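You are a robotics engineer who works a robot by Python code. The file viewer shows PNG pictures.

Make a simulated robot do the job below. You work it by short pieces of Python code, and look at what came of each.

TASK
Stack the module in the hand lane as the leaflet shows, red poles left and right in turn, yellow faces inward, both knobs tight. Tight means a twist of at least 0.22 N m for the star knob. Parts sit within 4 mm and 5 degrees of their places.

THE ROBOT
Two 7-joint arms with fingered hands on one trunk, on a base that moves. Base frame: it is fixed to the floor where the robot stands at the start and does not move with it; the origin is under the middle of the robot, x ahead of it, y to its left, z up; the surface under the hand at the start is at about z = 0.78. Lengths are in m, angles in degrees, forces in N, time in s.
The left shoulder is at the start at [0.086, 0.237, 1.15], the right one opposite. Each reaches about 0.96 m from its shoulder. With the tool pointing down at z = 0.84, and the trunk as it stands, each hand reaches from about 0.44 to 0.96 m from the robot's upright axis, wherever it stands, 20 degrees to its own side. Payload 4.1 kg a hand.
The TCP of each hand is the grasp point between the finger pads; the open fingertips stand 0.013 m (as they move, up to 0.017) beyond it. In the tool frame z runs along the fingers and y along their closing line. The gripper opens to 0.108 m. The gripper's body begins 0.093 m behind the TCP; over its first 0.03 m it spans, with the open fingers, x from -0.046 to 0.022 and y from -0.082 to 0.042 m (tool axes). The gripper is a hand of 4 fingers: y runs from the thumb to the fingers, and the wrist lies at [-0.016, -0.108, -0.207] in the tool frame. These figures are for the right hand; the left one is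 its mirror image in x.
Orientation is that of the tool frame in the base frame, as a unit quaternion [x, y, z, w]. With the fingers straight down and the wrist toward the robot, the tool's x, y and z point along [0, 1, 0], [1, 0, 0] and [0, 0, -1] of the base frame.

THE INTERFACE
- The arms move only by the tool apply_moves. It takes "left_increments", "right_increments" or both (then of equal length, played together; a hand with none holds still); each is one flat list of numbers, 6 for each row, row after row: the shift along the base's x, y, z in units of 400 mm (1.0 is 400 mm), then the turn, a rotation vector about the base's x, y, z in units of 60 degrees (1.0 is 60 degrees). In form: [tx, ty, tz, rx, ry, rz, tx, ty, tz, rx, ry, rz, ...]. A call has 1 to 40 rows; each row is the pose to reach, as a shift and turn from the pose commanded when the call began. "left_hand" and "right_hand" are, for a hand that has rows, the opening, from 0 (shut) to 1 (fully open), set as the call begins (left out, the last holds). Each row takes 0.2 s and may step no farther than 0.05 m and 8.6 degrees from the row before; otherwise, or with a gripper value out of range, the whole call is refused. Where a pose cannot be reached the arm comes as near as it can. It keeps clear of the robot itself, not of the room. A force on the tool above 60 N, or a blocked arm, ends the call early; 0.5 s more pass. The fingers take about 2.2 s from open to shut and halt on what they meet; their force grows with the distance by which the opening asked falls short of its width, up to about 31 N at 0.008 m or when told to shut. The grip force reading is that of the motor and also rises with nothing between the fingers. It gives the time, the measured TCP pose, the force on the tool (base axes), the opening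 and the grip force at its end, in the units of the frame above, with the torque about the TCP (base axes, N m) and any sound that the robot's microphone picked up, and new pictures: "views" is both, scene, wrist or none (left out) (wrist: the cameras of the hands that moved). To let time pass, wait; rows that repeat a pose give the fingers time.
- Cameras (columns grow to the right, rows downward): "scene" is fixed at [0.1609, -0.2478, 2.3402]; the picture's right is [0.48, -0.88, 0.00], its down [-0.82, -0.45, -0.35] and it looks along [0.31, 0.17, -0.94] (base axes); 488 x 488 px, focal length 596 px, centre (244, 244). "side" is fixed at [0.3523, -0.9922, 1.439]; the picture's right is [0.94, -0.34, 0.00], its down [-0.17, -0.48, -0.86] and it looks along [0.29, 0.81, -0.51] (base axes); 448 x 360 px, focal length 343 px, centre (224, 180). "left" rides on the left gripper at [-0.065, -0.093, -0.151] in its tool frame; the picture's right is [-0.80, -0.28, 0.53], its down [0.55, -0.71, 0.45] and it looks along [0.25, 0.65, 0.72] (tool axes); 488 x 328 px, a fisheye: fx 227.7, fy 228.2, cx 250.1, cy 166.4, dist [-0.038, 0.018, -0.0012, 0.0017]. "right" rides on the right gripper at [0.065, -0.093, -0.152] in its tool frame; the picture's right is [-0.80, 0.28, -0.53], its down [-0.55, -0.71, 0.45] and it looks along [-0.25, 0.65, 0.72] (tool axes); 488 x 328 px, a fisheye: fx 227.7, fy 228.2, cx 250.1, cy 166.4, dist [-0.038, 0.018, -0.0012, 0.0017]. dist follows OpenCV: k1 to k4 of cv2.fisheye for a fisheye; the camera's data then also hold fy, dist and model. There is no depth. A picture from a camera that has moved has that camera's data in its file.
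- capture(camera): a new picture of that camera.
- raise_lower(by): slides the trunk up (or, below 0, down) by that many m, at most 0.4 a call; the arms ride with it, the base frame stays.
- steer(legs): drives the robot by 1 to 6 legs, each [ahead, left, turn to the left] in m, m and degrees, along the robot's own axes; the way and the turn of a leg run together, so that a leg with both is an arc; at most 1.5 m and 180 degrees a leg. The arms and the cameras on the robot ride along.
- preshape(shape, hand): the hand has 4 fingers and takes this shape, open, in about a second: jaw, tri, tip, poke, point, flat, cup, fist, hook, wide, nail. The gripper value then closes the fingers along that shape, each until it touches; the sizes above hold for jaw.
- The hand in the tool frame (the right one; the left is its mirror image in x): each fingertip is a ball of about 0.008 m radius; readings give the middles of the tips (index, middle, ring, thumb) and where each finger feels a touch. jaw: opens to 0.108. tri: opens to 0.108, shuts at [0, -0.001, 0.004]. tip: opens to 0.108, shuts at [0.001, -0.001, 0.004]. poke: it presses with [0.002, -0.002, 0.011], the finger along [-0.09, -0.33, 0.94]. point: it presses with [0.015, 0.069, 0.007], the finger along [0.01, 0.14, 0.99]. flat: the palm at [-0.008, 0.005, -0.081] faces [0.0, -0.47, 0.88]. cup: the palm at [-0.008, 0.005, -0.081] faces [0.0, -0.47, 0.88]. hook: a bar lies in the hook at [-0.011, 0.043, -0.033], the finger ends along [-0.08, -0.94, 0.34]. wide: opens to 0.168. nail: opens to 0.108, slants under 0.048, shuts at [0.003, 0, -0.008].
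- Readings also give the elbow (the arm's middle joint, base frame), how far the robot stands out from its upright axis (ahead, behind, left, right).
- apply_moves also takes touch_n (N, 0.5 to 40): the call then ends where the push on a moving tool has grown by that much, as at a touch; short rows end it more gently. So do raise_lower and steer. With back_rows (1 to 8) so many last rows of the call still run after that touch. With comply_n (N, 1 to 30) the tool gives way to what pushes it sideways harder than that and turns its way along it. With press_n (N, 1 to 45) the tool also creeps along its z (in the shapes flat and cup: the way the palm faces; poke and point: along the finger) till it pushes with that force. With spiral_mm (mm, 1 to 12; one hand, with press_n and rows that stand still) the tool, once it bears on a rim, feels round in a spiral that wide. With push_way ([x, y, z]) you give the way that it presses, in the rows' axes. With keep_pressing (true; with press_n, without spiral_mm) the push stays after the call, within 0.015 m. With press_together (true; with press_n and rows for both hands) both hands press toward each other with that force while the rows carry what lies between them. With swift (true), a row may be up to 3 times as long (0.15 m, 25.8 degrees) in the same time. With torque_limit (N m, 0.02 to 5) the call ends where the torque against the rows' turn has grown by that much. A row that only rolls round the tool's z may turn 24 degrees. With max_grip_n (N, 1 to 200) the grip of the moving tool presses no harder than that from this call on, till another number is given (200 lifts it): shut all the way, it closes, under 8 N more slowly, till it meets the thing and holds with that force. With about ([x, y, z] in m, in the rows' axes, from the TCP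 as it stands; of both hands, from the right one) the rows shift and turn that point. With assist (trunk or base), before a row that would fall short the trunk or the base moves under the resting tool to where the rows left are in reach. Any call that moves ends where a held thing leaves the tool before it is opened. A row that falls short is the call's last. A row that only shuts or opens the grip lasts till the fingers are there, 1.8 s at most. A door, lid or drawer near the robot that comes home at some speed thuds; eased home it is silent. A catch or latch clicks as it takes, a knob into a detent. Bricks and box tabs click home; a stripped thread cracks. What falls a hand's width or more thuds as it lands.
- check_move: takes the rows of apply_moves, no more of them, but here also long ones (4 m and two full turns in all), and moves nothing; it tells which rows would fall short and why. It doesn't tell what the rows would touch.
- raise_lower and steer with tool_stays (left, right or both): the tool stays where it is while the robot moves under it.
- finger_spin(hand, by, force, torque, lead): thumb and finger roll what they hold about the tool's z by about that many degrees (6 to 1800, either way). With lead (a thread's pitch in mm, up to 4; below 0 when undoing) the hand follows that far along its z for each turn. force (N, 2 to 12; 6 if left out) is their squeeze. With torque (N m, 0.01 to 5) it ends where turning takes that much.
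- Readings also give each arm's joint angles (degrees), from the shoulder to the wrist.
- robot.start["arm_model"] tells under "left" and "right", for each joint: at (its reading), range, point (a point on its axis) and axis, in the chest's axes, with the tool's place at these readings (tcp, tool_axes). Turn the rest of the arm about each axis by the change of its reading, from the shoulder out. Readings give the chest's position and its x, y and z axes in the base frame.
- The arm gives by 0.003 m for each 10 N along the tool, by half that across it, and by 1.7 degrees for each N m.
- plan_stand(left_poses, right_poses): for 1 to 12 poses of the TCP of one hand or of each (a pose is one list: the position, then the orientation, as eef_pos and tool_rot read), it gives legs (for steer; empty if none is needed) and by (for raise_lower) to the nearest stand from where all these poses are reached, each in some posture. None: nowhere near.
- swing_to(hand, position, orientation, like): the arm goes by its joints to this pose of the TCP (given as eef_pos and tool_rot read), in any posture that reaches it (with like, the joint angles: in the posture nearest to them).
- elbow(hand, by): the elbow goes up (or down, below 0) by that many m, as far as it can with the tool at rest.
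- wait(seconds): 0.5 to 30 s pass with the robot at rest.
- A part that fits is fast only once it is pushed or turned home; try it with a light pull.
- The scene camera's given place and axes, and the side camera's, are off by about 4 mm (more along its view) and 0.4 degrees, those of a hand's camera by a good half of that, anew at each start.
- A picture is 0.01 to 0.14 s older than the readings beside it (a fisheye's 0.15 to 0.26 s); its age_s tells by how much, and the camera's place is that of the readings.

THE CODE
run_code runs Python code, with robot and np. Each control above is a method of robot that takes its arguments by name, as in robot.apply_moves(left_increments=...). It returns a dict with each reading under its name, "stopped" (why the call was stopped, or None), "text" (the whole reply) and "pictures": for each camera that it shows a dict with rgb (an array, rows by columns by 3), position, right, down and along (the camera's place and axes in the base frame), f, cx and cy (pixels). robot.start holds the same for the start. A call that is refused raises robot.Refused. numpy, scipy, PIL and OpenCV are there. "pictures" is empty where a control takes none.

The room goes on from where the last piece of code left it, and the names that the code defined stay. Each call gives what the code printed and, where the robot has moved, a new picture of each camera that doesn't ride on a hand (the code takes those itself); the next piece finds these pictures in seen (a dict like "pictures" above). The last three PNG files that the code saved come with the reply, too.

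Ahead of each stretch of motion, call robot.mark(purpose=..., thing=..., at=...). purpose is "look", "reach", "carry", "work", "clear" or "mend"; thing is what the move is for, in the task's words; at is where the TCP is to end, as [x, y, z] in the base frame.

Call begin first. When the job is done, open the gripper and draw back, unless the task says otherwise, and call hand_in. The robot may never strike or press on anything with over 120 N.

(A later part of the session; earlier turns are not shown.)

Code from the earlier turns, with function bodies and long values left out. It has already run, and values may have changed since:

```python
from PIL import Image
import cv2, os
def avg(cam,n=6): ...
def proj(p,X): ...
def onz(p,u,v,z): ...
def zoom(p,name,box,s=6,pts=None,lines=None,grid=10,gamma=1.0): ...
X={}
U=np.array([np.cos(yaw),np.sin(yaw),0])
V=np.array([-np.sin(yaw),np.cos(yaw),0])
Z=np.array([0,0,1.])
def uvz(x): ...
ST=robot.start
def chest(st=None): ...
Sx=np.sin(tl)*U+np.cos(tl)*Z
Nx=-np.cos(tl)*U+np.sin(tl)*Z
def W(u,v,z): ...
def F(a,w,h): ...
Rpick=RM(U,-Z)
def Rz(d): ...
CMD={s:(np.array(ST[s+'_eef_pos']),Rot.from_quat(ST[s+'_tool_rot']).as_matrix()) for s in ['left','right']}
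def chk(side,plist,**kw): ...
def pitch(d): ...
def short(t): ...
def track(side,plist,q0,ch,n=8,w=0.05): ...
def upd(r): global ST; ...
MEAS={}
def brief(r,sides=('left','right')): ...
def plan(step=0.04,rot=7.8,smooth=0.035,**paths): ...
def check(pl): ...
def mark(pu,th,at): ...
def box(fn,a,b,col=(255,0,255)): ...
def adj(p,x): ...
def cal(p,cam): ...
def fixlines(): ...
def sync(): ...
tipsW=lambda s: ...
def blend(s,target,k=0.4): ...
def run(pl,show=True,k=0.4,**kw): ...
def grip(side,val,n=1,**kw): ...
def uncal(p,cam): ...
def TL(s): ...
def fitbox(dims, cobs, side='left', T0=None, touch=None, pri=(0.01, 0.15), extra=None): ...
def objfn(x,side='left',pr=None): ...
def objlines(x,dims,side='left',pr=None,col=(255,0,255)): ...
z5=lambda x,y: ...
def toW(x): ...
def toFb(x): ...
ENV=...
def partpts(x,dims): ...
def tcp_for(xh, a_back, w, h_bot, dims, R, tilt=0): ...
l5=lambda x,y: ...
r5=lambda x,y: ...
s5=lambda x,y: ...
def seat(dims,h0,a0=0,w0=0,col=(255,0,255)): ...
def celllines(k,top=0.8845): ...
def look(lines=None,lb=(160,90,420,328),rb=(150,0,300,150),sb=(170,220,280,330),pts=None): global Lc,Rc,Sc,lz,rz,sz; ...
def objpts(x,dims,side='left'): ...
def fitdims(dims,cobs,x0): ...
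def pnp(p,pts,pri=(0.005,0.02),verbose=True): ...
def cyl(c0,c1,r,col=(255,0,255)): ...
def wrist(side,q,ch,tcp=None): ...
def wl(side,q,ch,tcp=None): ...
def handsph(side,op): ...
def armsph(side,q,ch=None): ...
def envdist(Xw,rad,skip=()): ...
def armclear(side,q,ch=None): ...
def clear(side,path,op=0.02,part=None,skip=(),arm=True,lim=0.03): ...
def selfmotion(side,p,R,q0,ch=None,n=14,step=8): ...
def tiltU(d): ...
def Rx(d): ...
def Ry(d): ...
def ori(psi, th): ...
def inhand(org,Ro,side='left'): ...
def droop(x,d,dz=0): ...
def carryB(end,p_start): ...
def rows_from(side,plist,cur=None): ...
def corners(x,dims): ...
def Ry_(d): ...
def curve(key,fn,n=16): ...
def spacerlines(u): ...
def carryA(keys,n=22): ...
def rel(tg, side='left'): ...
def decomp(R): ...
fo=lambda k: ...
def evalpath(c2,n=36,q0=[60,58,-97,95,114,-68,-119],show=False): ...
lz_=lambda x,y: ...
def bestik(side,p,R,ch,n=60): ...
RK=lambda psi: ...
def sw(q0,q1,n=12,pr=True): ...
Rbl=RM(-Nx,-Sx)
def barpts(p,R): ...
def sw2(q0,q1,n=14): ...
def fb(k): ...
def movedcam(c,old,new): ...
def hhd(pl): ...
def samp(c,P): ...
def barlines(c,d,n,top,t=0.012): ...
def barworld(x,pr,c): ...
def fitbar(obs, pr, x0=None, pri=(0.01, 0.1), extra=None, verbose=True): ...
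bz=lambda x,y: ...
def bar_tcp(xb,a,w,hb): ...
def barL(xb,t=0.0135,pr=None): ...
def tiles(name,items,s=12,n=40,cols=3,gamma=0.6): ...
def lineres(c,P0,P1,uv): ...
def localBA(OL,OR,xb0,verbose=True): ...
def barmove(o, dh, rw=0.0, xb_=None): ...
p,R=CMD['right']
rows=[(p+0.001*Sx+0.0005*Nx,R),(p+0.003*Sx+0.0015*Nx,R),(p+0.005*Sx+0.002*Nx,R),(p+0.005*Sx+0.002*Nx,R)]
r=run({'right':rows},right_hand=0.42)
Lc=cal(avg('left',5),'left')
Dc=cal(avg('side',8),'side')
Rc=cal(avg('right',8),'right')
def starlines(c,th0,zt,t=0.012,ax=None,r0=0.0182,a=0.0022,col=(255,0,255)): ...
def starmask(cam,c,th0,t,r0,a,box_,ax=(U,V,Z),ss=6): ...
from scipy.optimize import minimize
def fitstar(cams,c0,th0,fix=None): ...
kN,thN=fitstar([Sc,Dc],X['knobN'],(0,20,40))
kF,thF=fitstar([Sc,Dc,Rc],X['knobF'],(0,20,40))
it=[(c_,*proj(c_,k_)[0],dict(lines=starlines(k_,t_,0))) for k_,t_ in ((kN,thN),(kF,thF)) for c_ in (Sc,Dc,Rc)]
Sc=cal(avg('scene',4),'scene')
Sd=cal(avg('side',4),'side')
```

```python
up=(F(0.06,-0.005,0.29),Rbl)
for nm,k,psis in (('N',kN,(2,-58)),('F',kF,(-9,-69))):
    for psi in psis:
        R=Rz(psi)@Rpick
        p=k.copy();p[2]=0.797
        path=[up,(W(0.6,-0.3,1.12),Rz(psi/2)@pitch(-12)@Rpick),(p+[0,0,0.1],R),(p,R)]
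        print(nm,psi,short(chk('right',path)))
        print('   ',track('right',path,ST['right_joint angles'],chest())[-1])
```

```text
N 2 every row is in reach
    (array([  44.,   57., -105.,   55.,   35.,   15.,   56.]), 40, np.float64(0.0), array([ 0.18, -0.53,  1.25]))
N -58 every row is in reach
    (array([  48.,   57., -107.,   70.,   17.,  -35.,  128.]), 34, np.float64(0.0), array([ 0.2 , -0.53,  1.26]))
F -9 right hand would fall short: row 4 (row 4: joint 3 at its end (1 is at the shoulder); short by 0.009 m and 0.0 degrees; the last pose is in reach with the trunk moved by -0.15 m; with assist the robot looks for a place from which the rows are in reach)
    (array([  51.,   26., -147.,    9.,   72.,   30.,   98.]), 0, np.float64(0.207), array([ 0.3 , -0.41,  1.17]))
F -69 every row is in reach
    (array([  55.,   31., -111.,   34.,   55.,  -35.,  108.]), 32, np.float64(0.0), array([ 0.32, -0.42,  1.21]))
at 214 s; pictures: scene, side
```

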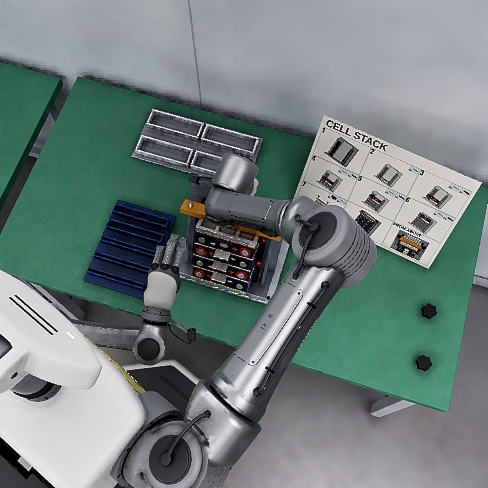

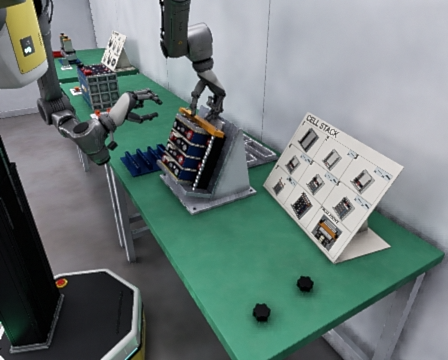

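```python
p1=F(0.057,-0.002,0.25);p2=F(0.066,-0.012,0.292)
path=[(p1,Rbl),(p2,Rbl)]
print(clear('right',path,0.043,skip=('barS','white','stack')))
mark('clear','clamp bar',p2)
r=run(plan(right=path,step=0.025))
r=upd(robot.preshape(shape='tip',hand='right'));brief(r,['right']);print(r['right_fingertips'])
```

```text
{'hand-back': (14.0, 0.0), 'q_end': [106.0, 27.0, -109.0, 100.0, 91.0, -50.0, 73.0], 'minmargin': 34}
t 215.6 stopped None base [0.0745, 0.0692, -10.0] chest [0.0796, 0.0699, 1.3955]
  right uvz [ 0.6519 -0.0987  1.1234] F [ 0.0657 -0.0158  0.2916] force [-0.5, -0.2, -0.5] tq [-0.02, -0.01, 0.03] w 0.0451 gf 0.1 q [107.6, 27.0, -109.8, 101.5, 91.2, -49.6, 74.3]
  extra {"right joints allow a turn about the tool's z of": [110.0, -120.0]}
  err right [ 0.8 -3.7 -0.5] [-0.16  0.3  -0.49]
t 216.5 stopped None base [0.0745, 0.0691, -10.0] chest [0.0795, 0.07, 1.3956]
  right uvz [ 0.6516 -0.0985  1.1232] F [ 0.0659 -0.0156  0.2913] force [-0.5, -0.9, 0.2] tq [0.02, -0.03, 0.01] w 0.1024 gf 0.0 q [107.6, 26.9, -109.9, 101.5, 91.2, -49.6, 74.3]
[[0.0004, 0.058, 0.0044], [-0.0098, -0.0043, -0.0491], [-0.027, -0.0075, -0.0601], [-0.0071, -0.0603, 0.0017]]
at 216 s; pictures: scene, side
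```

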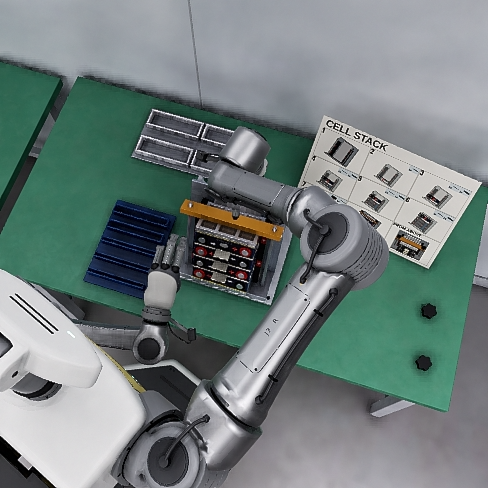

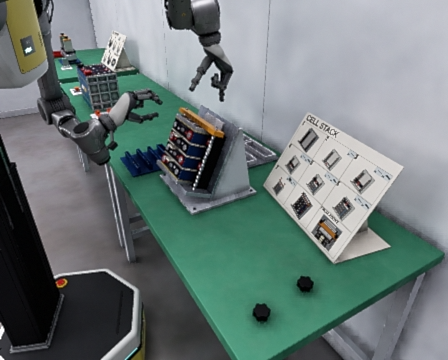

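```python
Rc=cal(avg('right',5),'right');Sc=cal(avg('scene',4),'scene');Lc=cal(avg('left',5),'left')
rodLt=F(0.049,0.1052,0.2158);rodRt=F(0.0494,-0.1055,0.2158)
zoom(Rc,'a.png',(0,0,488,328),3,gamma=0.7,grid=50,pts=[rodLt,rodRt])
zoom(Sc,'b.png',(170,180,300,310),8,gamma=0.7,pts=[rodLt,rodRt])
zoom(Lc,'c.png',(200,60,488,328),4,gamma=0.7,grid=20,pts=[rodLt,rodRt])
Rtop=Rc
print(proj(Rc,[rodLt,rodRt]))
```

```text
[[125.6485 159.8645]
 [275.9242 251.1592]]
at 216 s; pictures: a.png, b.png, c.png
```

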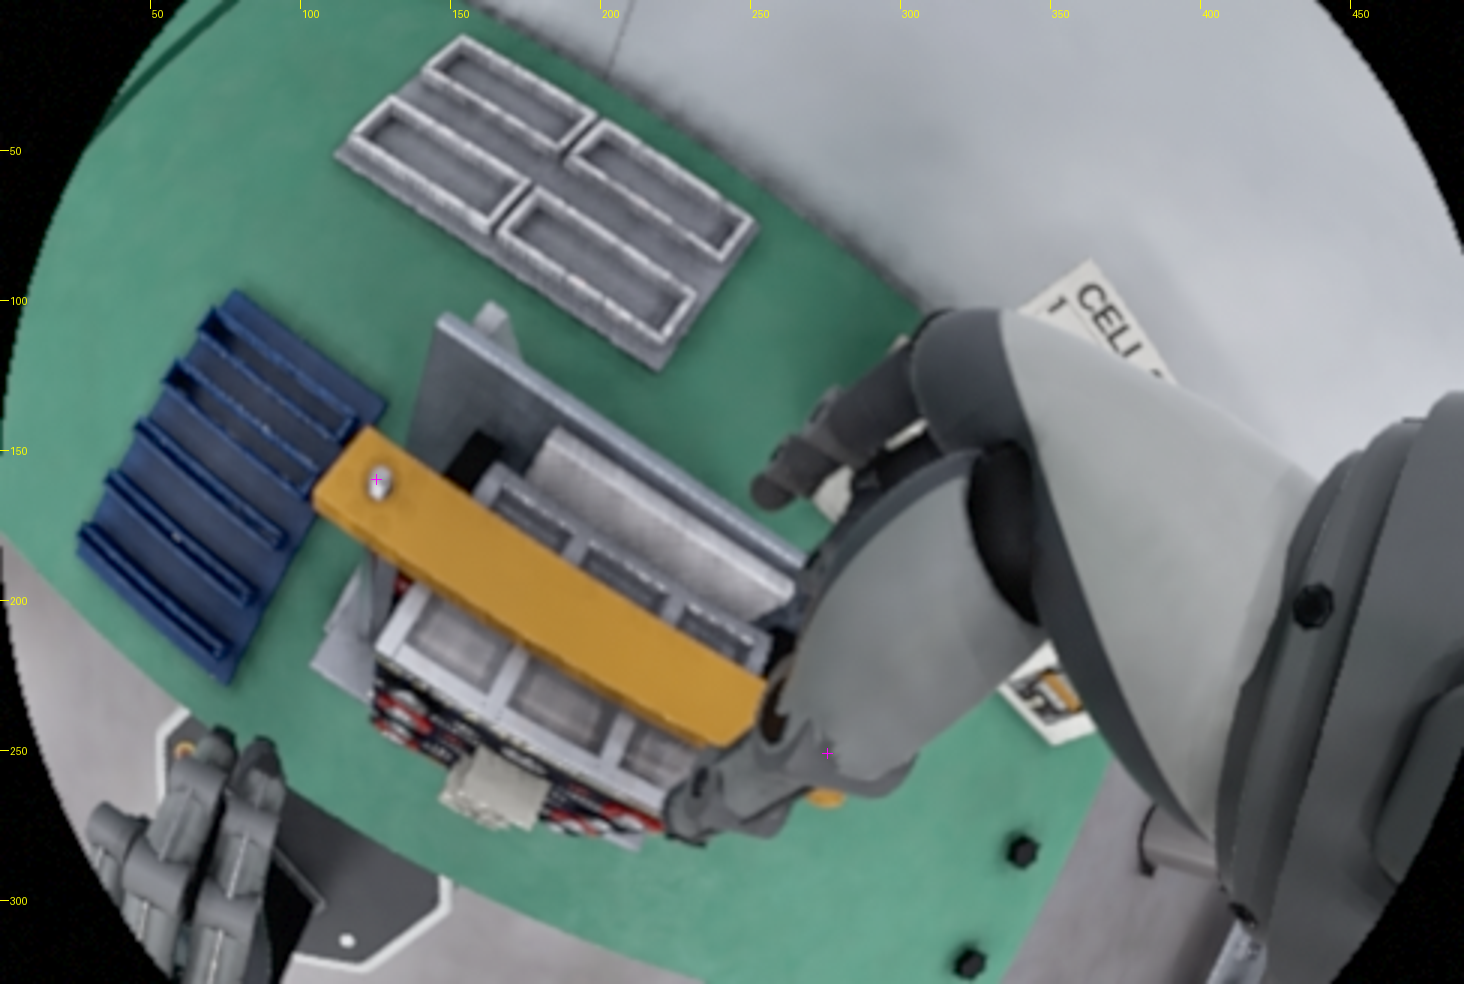

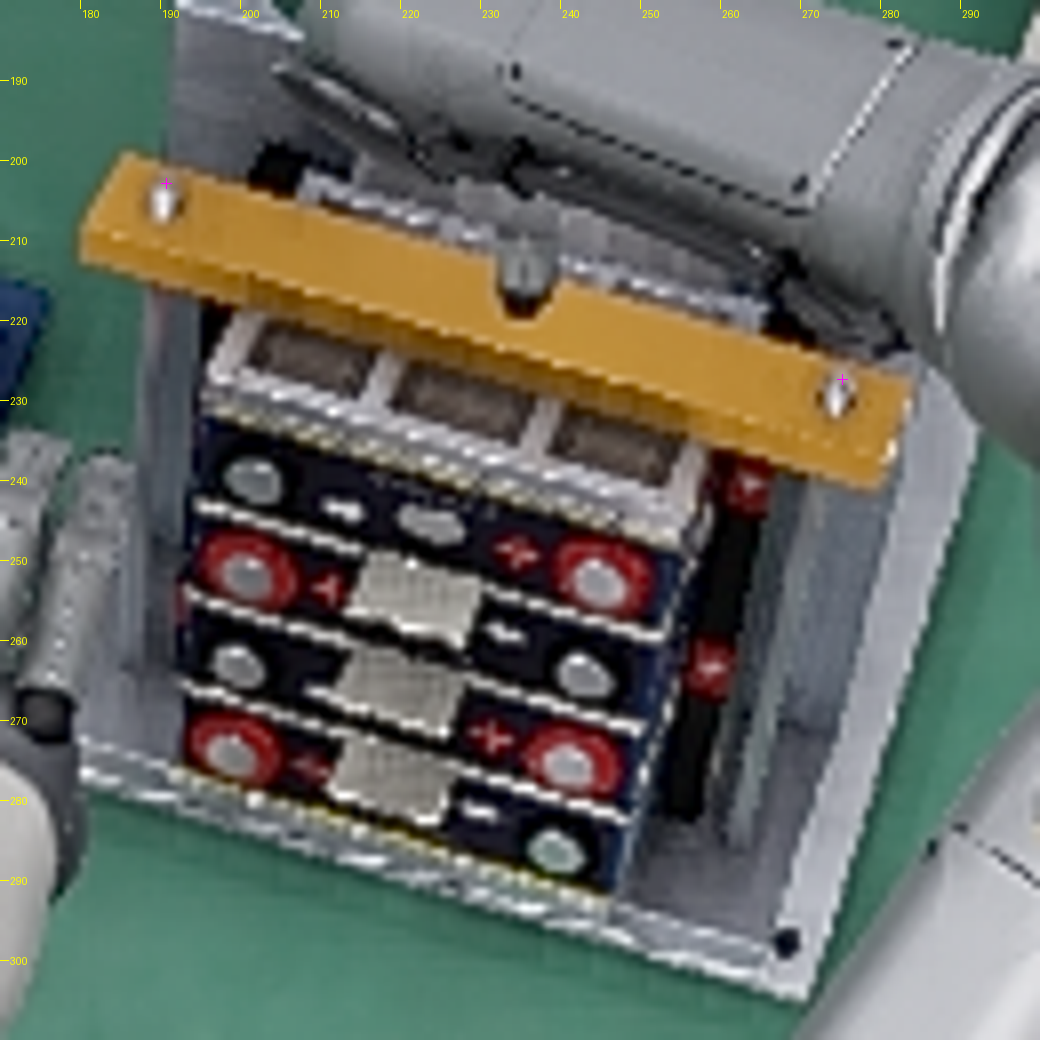

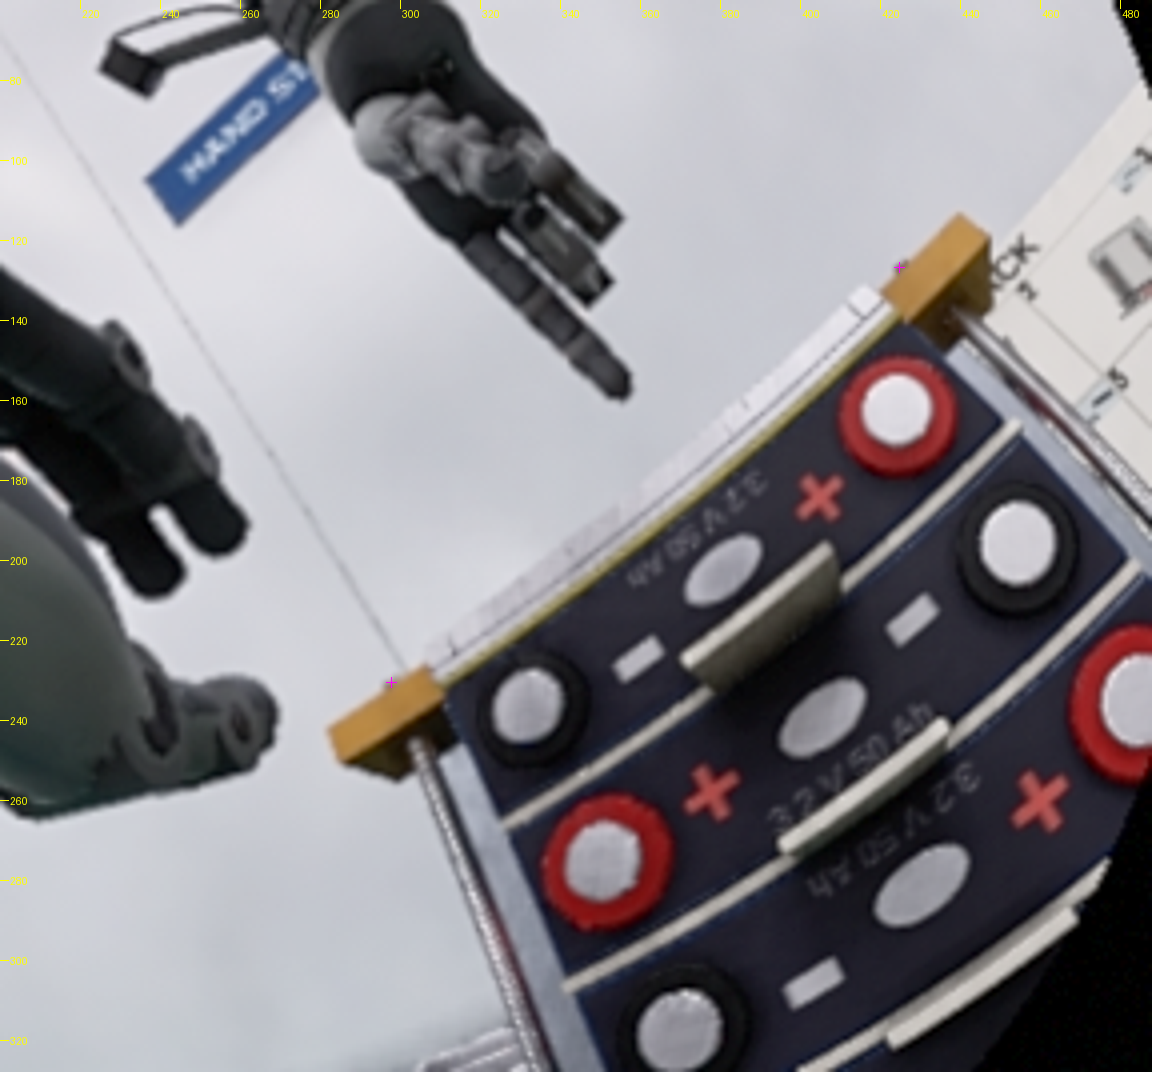

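```python
k0=list(uvz(CMD['right'][0]))+[0,24.7,0]
kn=uvz(kN)
keys=[k0,[0.62,-0.25,1.125,-12,19,0],[0.55,-0.45,1.06,-35,9,0],[0.497,-0.61,0.94,-54,1.5,0],[kn[0],kn[1],0.855,-58,0,0]]
path=curve(keys,fb,16)
print(clear('right',path,0.06,lim=0.06))
for t in track('right',path[1::2],ST['right_joint angles'],chest(),n=3): print(t)
pl=plan(right=path,step=0.042)
print(len(pl['right']),check(pl))
```

```text
{'hand-back': (55.5, 0.0), 'hand-white': (59.7, 0.0), 'hand-rodR': (59.4, 0.15), 'q_end': [52.0, 64.0, -106.0, 82.0, 20.0, -40.0, 125.0], 'minmargin': 24}
(array([ 107.,   35., -113.,  107.,   84.,  -49.,   79.]), 34, np.float64(0.0), array([ 0.41, -0.38,  1.54]))
(array([ 106.,   45., -117.,  114.,   74.,  -50.,   86.]), 30, np.float64(0.0), array([ 0.37, -0.43,  1.54]))
(array([ 100.,   57., -120.,  119.,   58.,  -53.,   96.]), 25, np.float64(0.0), array([ 0.31, -0.49,  1.52]))
(array([  89.,   67., -121.,  118.,   43.,  -54.,  106.]), 25, np.float64(0.0), array([ 0.25, -0.54,  1.48]))
(array([  77.,   72., -118.,  110.,   31.,  -51.,  114.]), 27, np.float64(0.0), array([ 0.2 , -0.56,  1.43]))
(array([  65.,   71., -114.,   98.,   24.,  -45.,  121.]), 30, np.float64(0.0), array([ 0.18, -0.57,  1.38]))
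(array([  59.,   68., -111.,   89.,   21.,  -42.,  125.]), 34, np.float64(0.0), array([ 0.18, -0.56,  1.35]))
(array([  53.,   64., -109.,   82.,   19.,  -39.,  126.]), 37, np.float64(0.0), array([ 0.19, -0.56,  1.31]))
18 every row is in reach
at 216 s; pictures: scene, side
```

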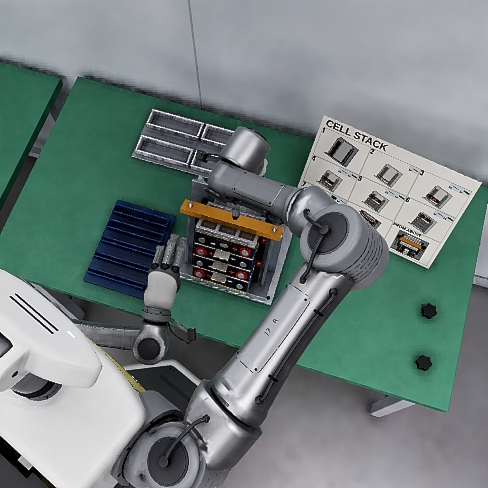

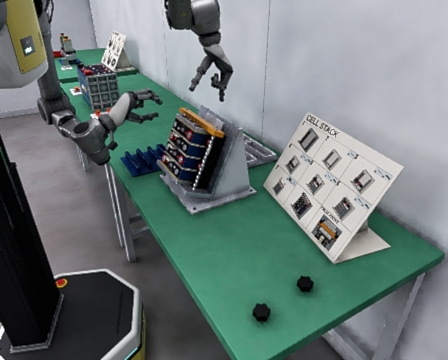

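```python
mark('reach','star knob',W(kn[0],kn[1],0.797))
r=run(pl,right_hand=0.5);print(r['right_fingertips'])
Rc=cal(avg('right',6),'right');Sd=cal(avg('side',4),'side');Sc=cal(avg('scene',4),'scene')
RcN1=Rc
L=starlines(kN,thN,0.8)+starlines(kF,thF,0.8)
zoom(Rc,'a.png',(0,0,488,328),3,gamma=0.7,grid=50,lines=L)
u,v=proj(Rc,kN)[0];print(u,v)
zoom(Rc,'b.png',(int(u)-50,int(v)-50,int(u)+50,int(v)+50),10,gamma=0.5)
zoom(Sd,'c.png',(210,220,340,350),8,gamma=0.6,pts=list(tipsW('right')))
```

```text
t 221.4 stopped None base [0.0745, 0.0692, -10.0] chest [0.0787, 0.068, 1.398]
  right uvz [ 0.4904 -0.643   0.8537] F [ 0.0998 -0.5601 -0.021 ] force [0.5, 0.5, 1.0] tq [-0.02, 0.02, -0.03] w 0.0534 gf 0.0 q [58.7, 62.8, -117.8, 81.6, 18.2, -37.1, 133.6]
  extra {"right joints allow a turn about the tool's z of": [100.0, -100.0]}
  err right [ 0.5  2.1 -1.3] [-0.04  0.11 -0.08]
[[0.0001, 0.0347, 0.0043], [-0.0101, -0.0039, -0.0514], [-0.027, -0.0075, -0.0601], [-0.0028, -0.0355, 0.0034]]
221.0554359442754 225.2050699761098
at 221 s; pictures: scene, side, a.png, b.png, c.png
```

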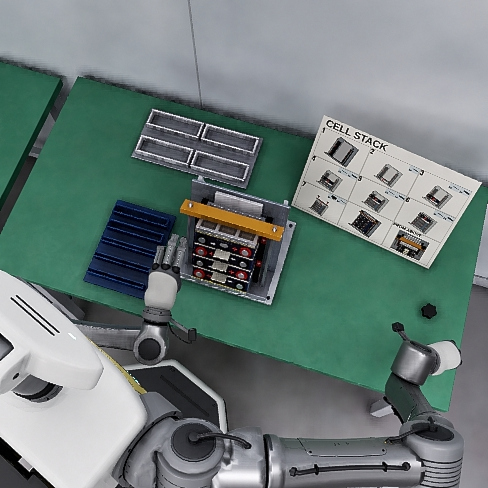

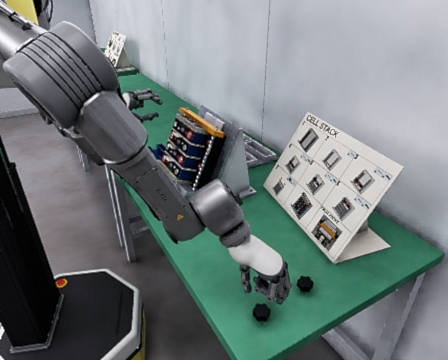

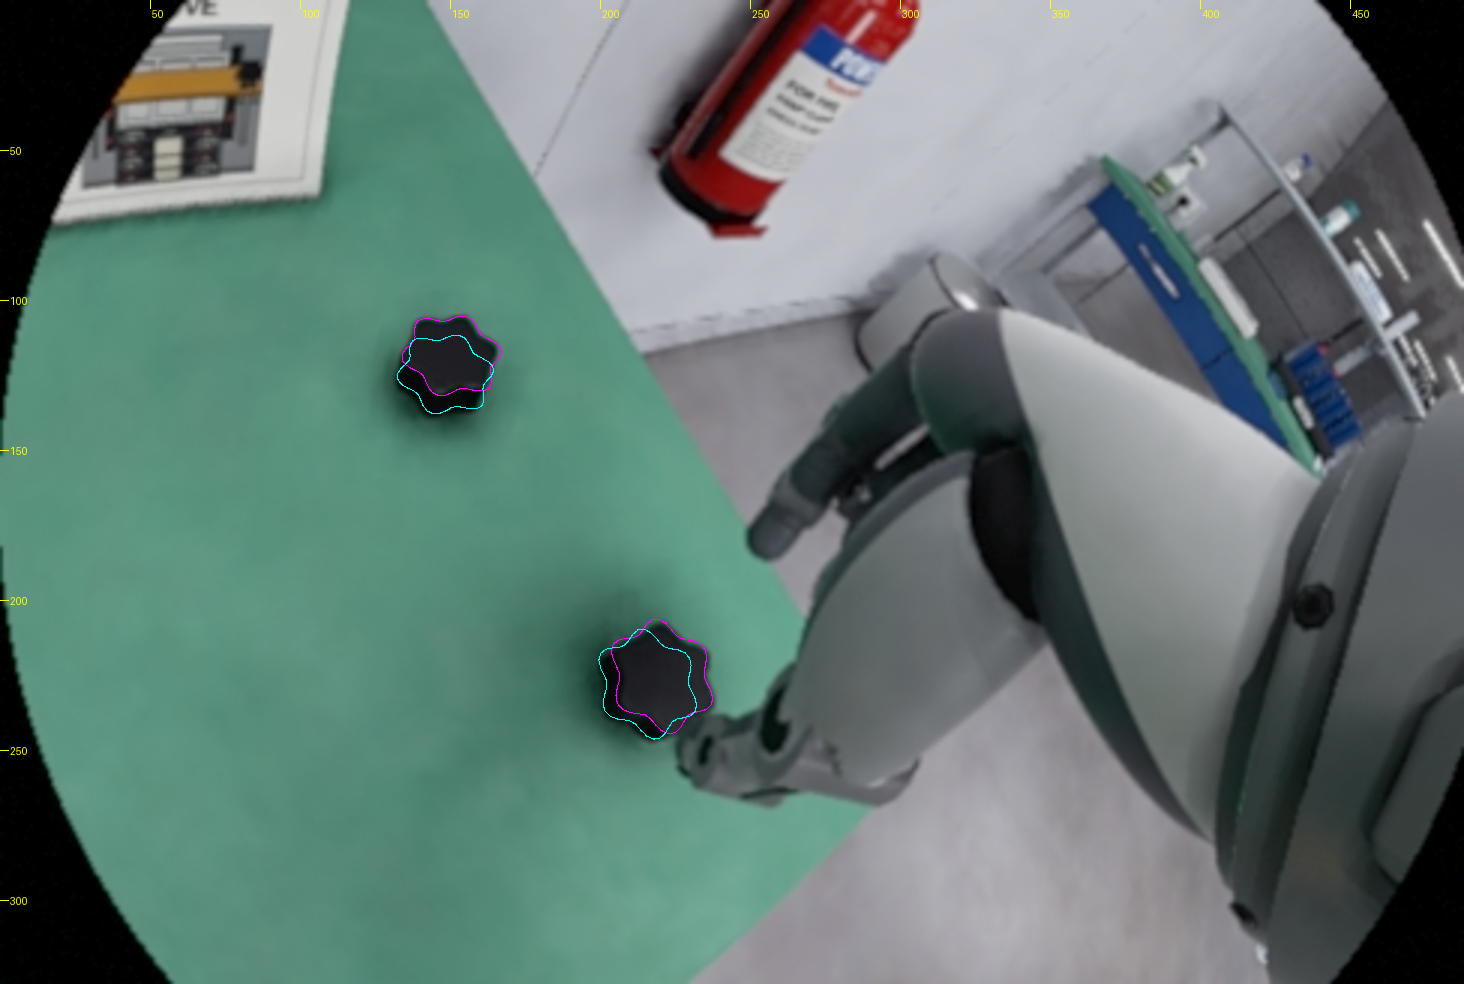

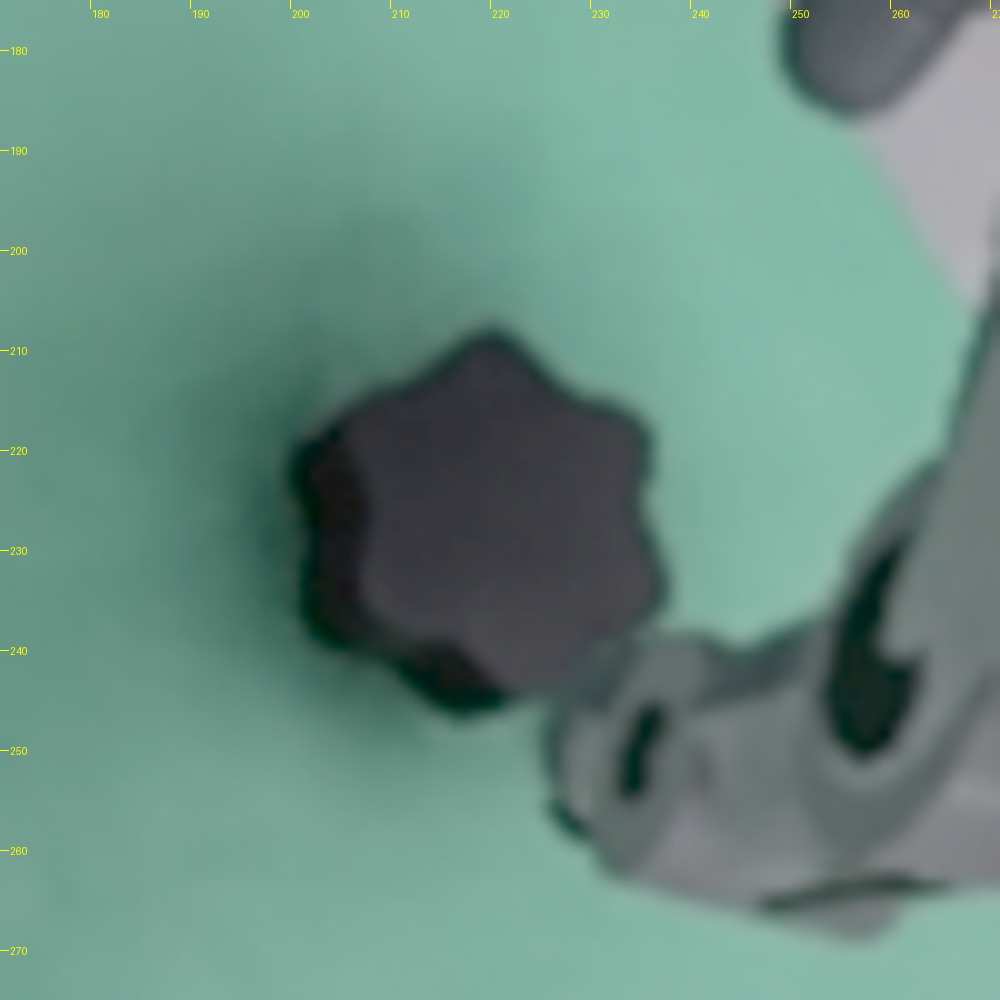

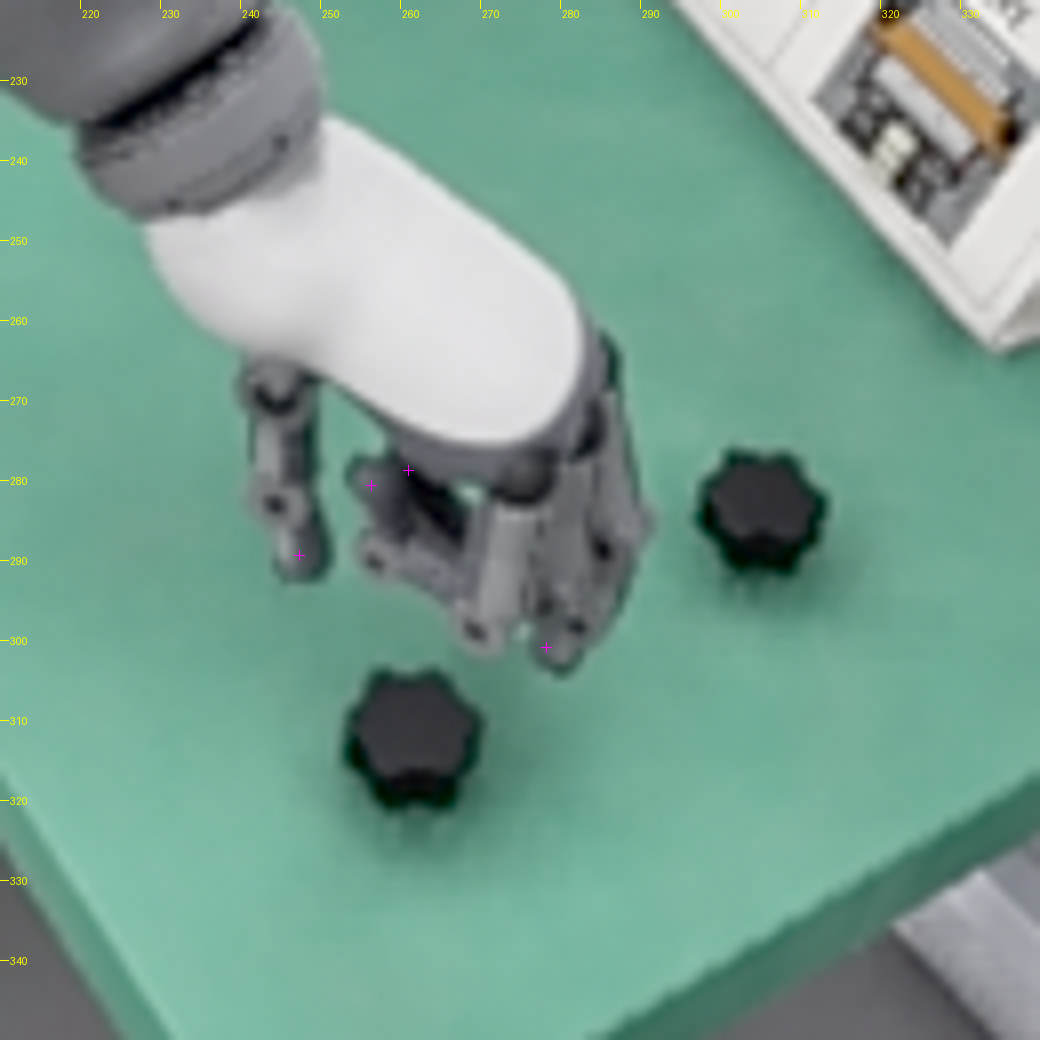

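```python
c1,t1=fitstar([RcN1,Sd],kN,[32])
c2,t2=fitstar([RcN1,Sd,Sc],kF,[21])
c3,t3=fitstar([RcN1],kN,[32])
pts=[(220,207.5),(235.3,217.2),(237.7,234.5),(222.5,244.5),(208,236.5),(206.3,217)]
P=np.array([uvz(onz(RcN1,u,v,0.8)) for u,v in pts]);print(P,P.mean(0));d=P-P.mean(0);print(np.hypot(d[:,0],d[:,1]),np.degrees(np.arctan2(d[:,1],d[:,0]))%60)
T=tipsW('right');print([uvz(t) for t in T])
zoom(RcN1,'a.png',(180,150,290,270),9,gamma=0.5,pts=list(T),lines=starlines(c1,t1,0.8))
```

```text
[ 0.4885 -0.644   0.8002] lobe dir 30.0 t,r0,a [13.8 18.2  1.3] 265.6
[ 0.63   -0.6306  0.8003] lobe dir 20.7 t,r0,a [17.3 17.9  1.5] 41.3
[ 0.4884 -0.6438  0.801 ] lobe dir 29.4 t,r0,a [15.6 18.   1.5] 225.6
[[ 0.5058 -0.6552  0.8   ]
 [ 0.4887 -0.6653  0.8   ]
 [ 0.4718 -0.6562  0.8   ]
 [ 0.4721 -0.6346  0.8   ]
 [ 0.4866 -0.6256  0.8   ]
 [ 0.5041 -0.6353  0.8   ]] [ 0.4882 -0.6454  0.8   ]
[0.0202 0.0199 0.0196 0.0194 0.0198 0.0188] [30.9399 31.4507 33.6054 26.1953 34.6438 32.1912]
[array([ 0.5088, -0.6724,  0.8494]), array([ 0.4798, -0.645 ,  0.9051]), array([ 0.4636, -0.6509,  0.9139]), array([ 0.4692, -0.6144,  0.8503])]
at 221 s; pictures: a.png
```

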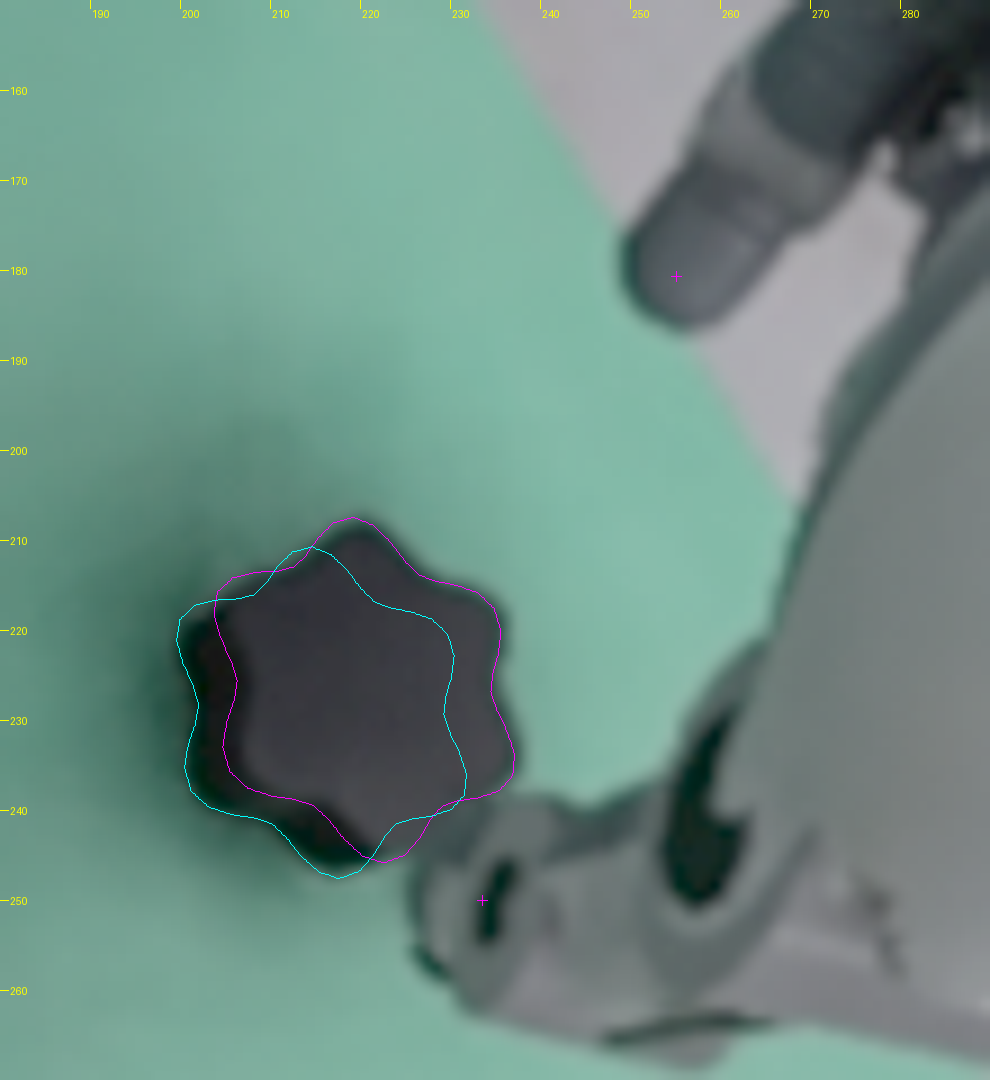

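```python
kNc=W(0.4885,-0.6446,0.8004)
RgN=Rz(-60.5)@Rpick
pg=kNc-RgN@np.array([-0.0008,-0.0004,0]);pg[2]=0.798
tg=(pg,RgN)
mid=(pg+[0,0,0.025],RgN)
path=[rel(mid,'right'),rel(tg,'right')]
r=run(plan(right=path,step=0.018),right_hand=0.42)
print('to target',uvz(MEAS['right'][0]-pg)*1000,r['right_fingertips'],r.get('right_touch'))
Rc=cal(avg('right',6),'right');Sd=cal(avg('side',4),'side');RcN2=Rc
T=tipsW('right')
zoom(Rc,'a.png',(200,160,310,280),9,gamma=0.5,pts=list(T),lines=starlines(kNc,31,0.8,t=0.014,r0=0.018,a=0.0015))
zoom(Sd,'c.png',(225,270,305,340),12,gamma=0.6,pts=list(T))
```

```text
t 223.1 stopped None base [0.0745, 0.0692, -10.0] chest [0.0784, 0.0673, 1.3967]
  right uvz [ 0.4873 -0.6458  0.7979] F [ 0.0792 -0.5629 -0.073 ] force [0.0, -0.8, 0.4] tq [0.0, 0.0, 0.0] w 0.0449 gf 0.1 q [52.7, 56.6, -115.8, 71.4, 17.0, -34.8, 137.0]
  extra {"right joints allow a turn about the tool's z of": [80.0, -80.0]}
  err right [-1.5 -0.4 -0.9] [ 0.1  -0.26 -0.21]
to target [-2.1186 -1.2381 -0.1   ] [[0.0002, 0.0298, 0.0044], [-0.0091, -0.0039, -0.0515], [-0.0265, -0.0085, -0.0588], [-0.003, -0.0306, 0.0031]] None
at 223 s; pictures: scene, side, a.png, c.png
```

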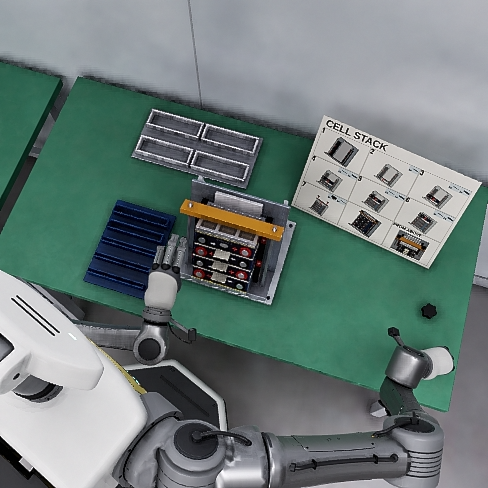

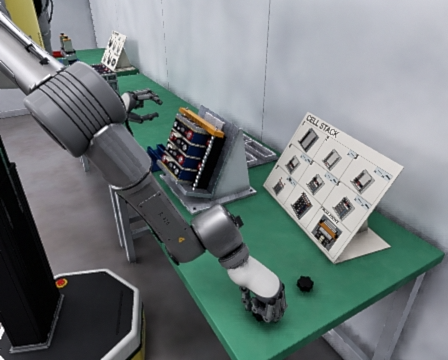

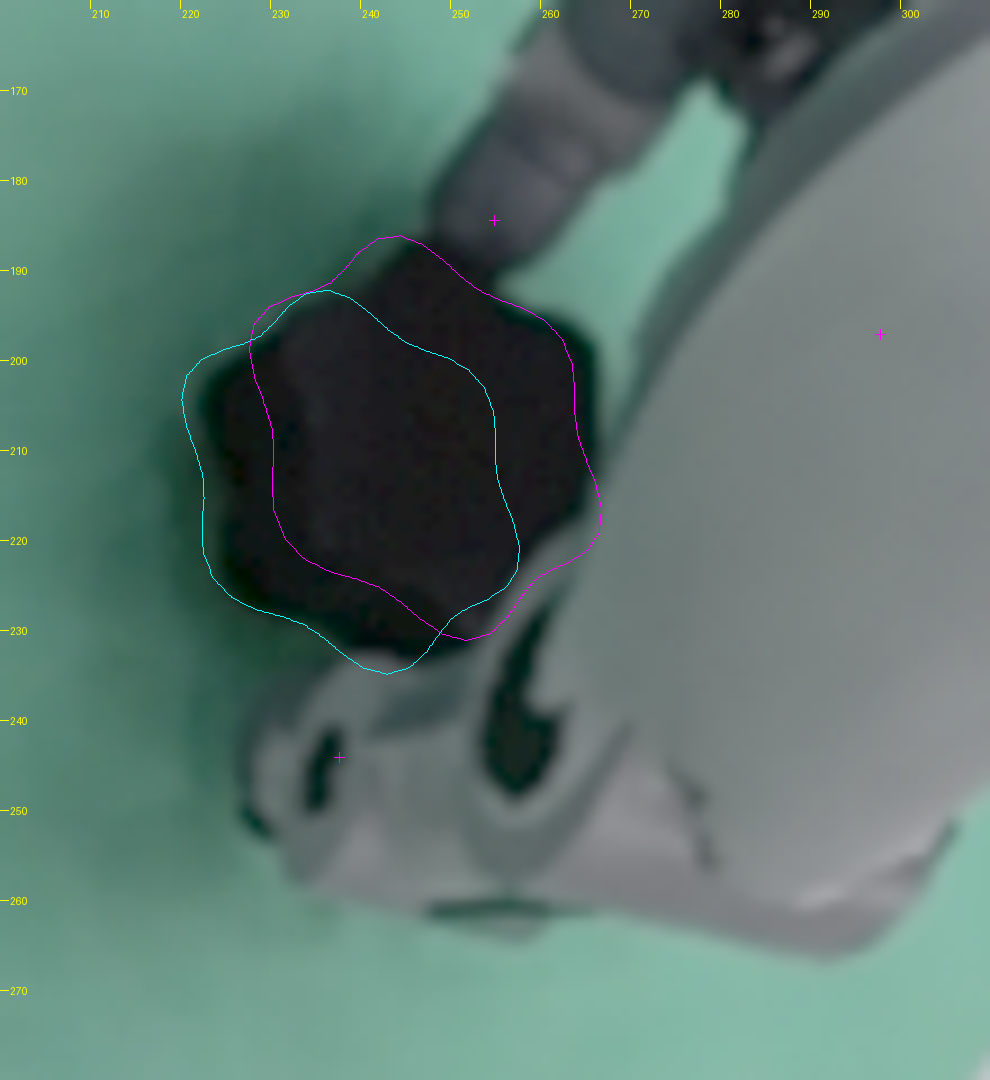

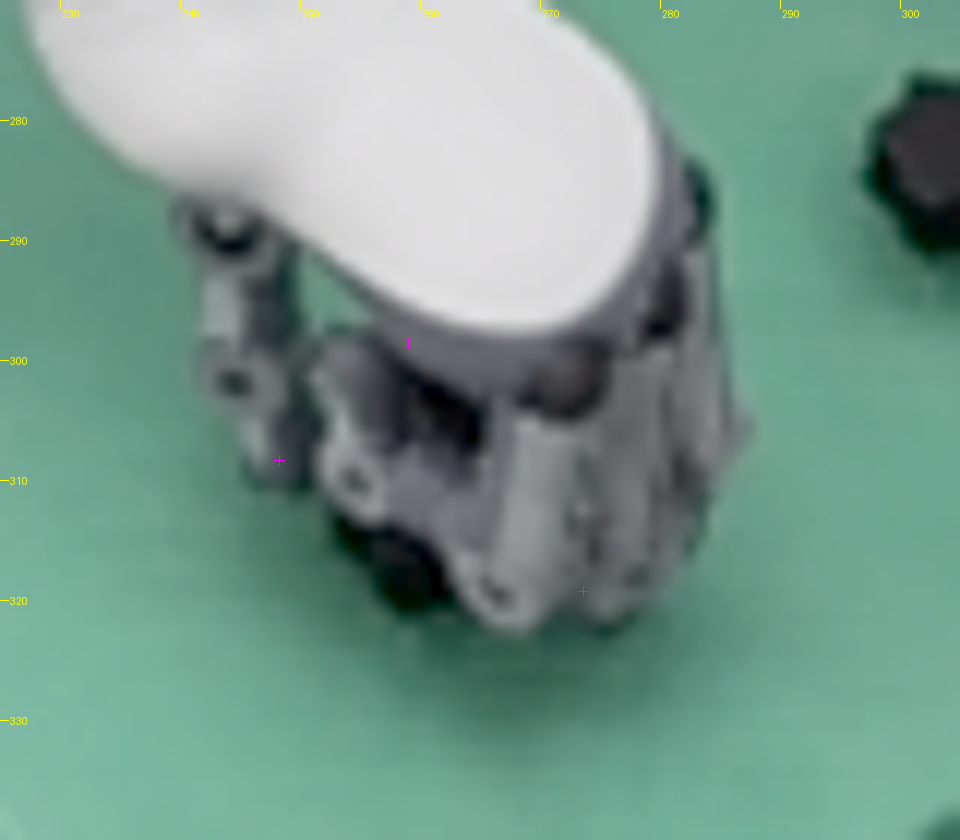

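```python
r=grip('right',0.255,n=1);print(r.get('right_touch'))
Rc=cal(avg('right',6),'right');RcN3=Rc
T=tipsW('right');cen=(T[0]+T[3])/2
ck=cen.copy();ck[2]=0.8004
print(uvz(cen))
zoom(Rc,'a.png',(200,160,310,280),9,gamma=0.5,pts=[T[0],T[3]],lines=starlines(ck,31,0.8,t=0.014,r0=0.018,a=0.0015))
```

```text
t 224.4 stopped None base [0.0745, 0.0692, -10.0] chest [0.0785, 0.0673, 1.3967]
  right uvz [ 0.4873 -0.6456  0.7978] F [ 0.0792 -0.5627 -0.073 ] force [0.3, 0.1, -0.1] tq [-0.02, -0.01, -0.01] w 0.0303 gf 8.2 q [52.7, 56.6, -115.8, 71.4, 17.0, -34.8, 137.1]
  extra {'left_mean force': [0.04, 0.12, -0.27], 'right_mean force': [0.0, 0.05, -0.1], 'right_touch': [[0.0007, 0.0188, 0.0043], None, None, [-0.0006, -0.0189, 0.0028]], "right joints allow a turn about the tool's z of": [80.0, -80.0]}
  tips [[-0.0012, 0.0232, 0.0044], [-0.0088, -0.0045, -0.0567], [-0.0275, -0.0077, -0.065], [-0.001, -0.0234, 0.003]]
[[0.0007, 0.0188, 0.0043], None, None, [-0.0006, -0.0189, 0.0028]]
[ 0.4863 -0.646   0.7941]
at 224 s; pictures: scene, side, a.png
```

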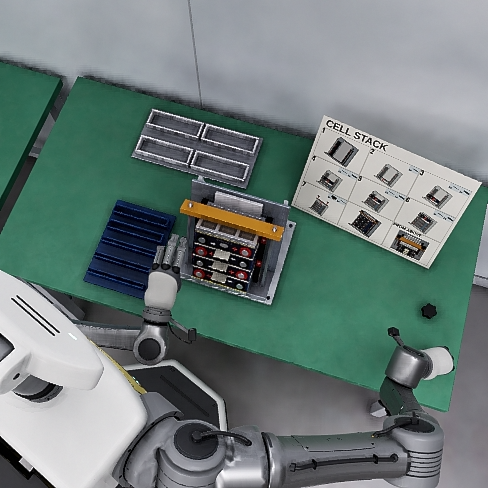

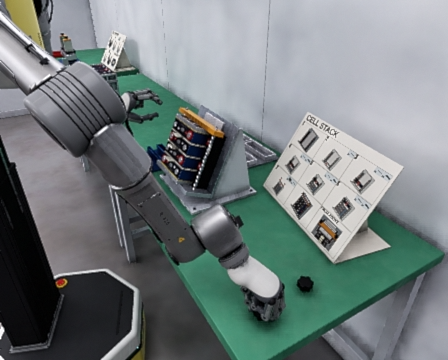

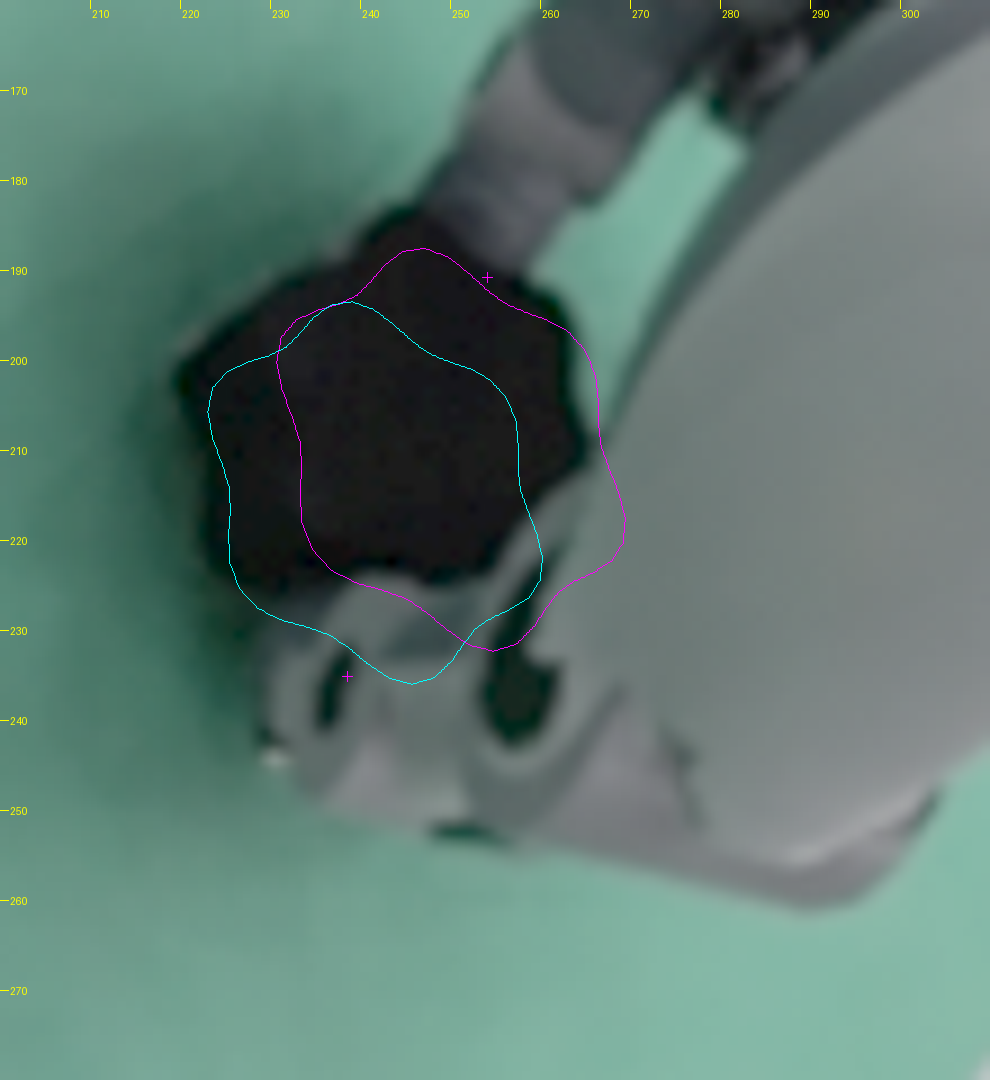

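```python
Rc=cal(avg('right',20),'right');Sd=cal(avg('side',10),'side');RcN3=Rc
def favg(cam,n):
    ps=[robot.capture(camera=cam)['pictures'][cam] for i in range(n)]
    return np.mean([q['rgb'].astype(float) for q in ps],0)
def boost(p,lo=5,hi=55,a=None):
    q=dict(p);a=p['rgb'].astype(float) if a is None else a
    q['rgb']=(np.clip((a-lo)/(hi-lo),0,1)*255).astype(np.uint8);return q
im=Image.new('RGB',(1600,800))
zoom(boost(RcN2,0,25),'t.png',(205,170,285,250),10);im.paste(Image.open('t.png'),(0,0))
zoom(boost(Rc,0,25),'t.png',(205,170,285,250),10);im.paste(Image.open('t.png'),(800,0));os.remove('t.png');im.save('a.png')
zoom(Sd,'c.png',(235,285,295,335),16,gamma=0.5)
print(Rc['rgb'][195:225:3,222:265:4,0])
```

```text
[[12  1  3  3  3  2  2  2  2  3  0]
 [ 3  2  4  3  3  3  3  2  2  3  0]
 [ 1  1  2  3  3  3  2  2  2  2  0]
 [ 1  1  1  2  3  2  2  2  3  3  0]
 [ 0  1  1  3  3  2  2  2  3  3  2]
 [ 1  1  2  3  3  3  2  2  3  3  2]
 [ 2  1  2  3  3  3  3  2  2  3  8]
 [ 2  1  2  4  3  2  2  2  2  1 33]
 [ 0  1  1  1  2  2  2  2  1 31 25]
 [ 4  1  1  1  0  0  1  2  0 28 27]]
at 224 s; pictures: a.png, c.png
```

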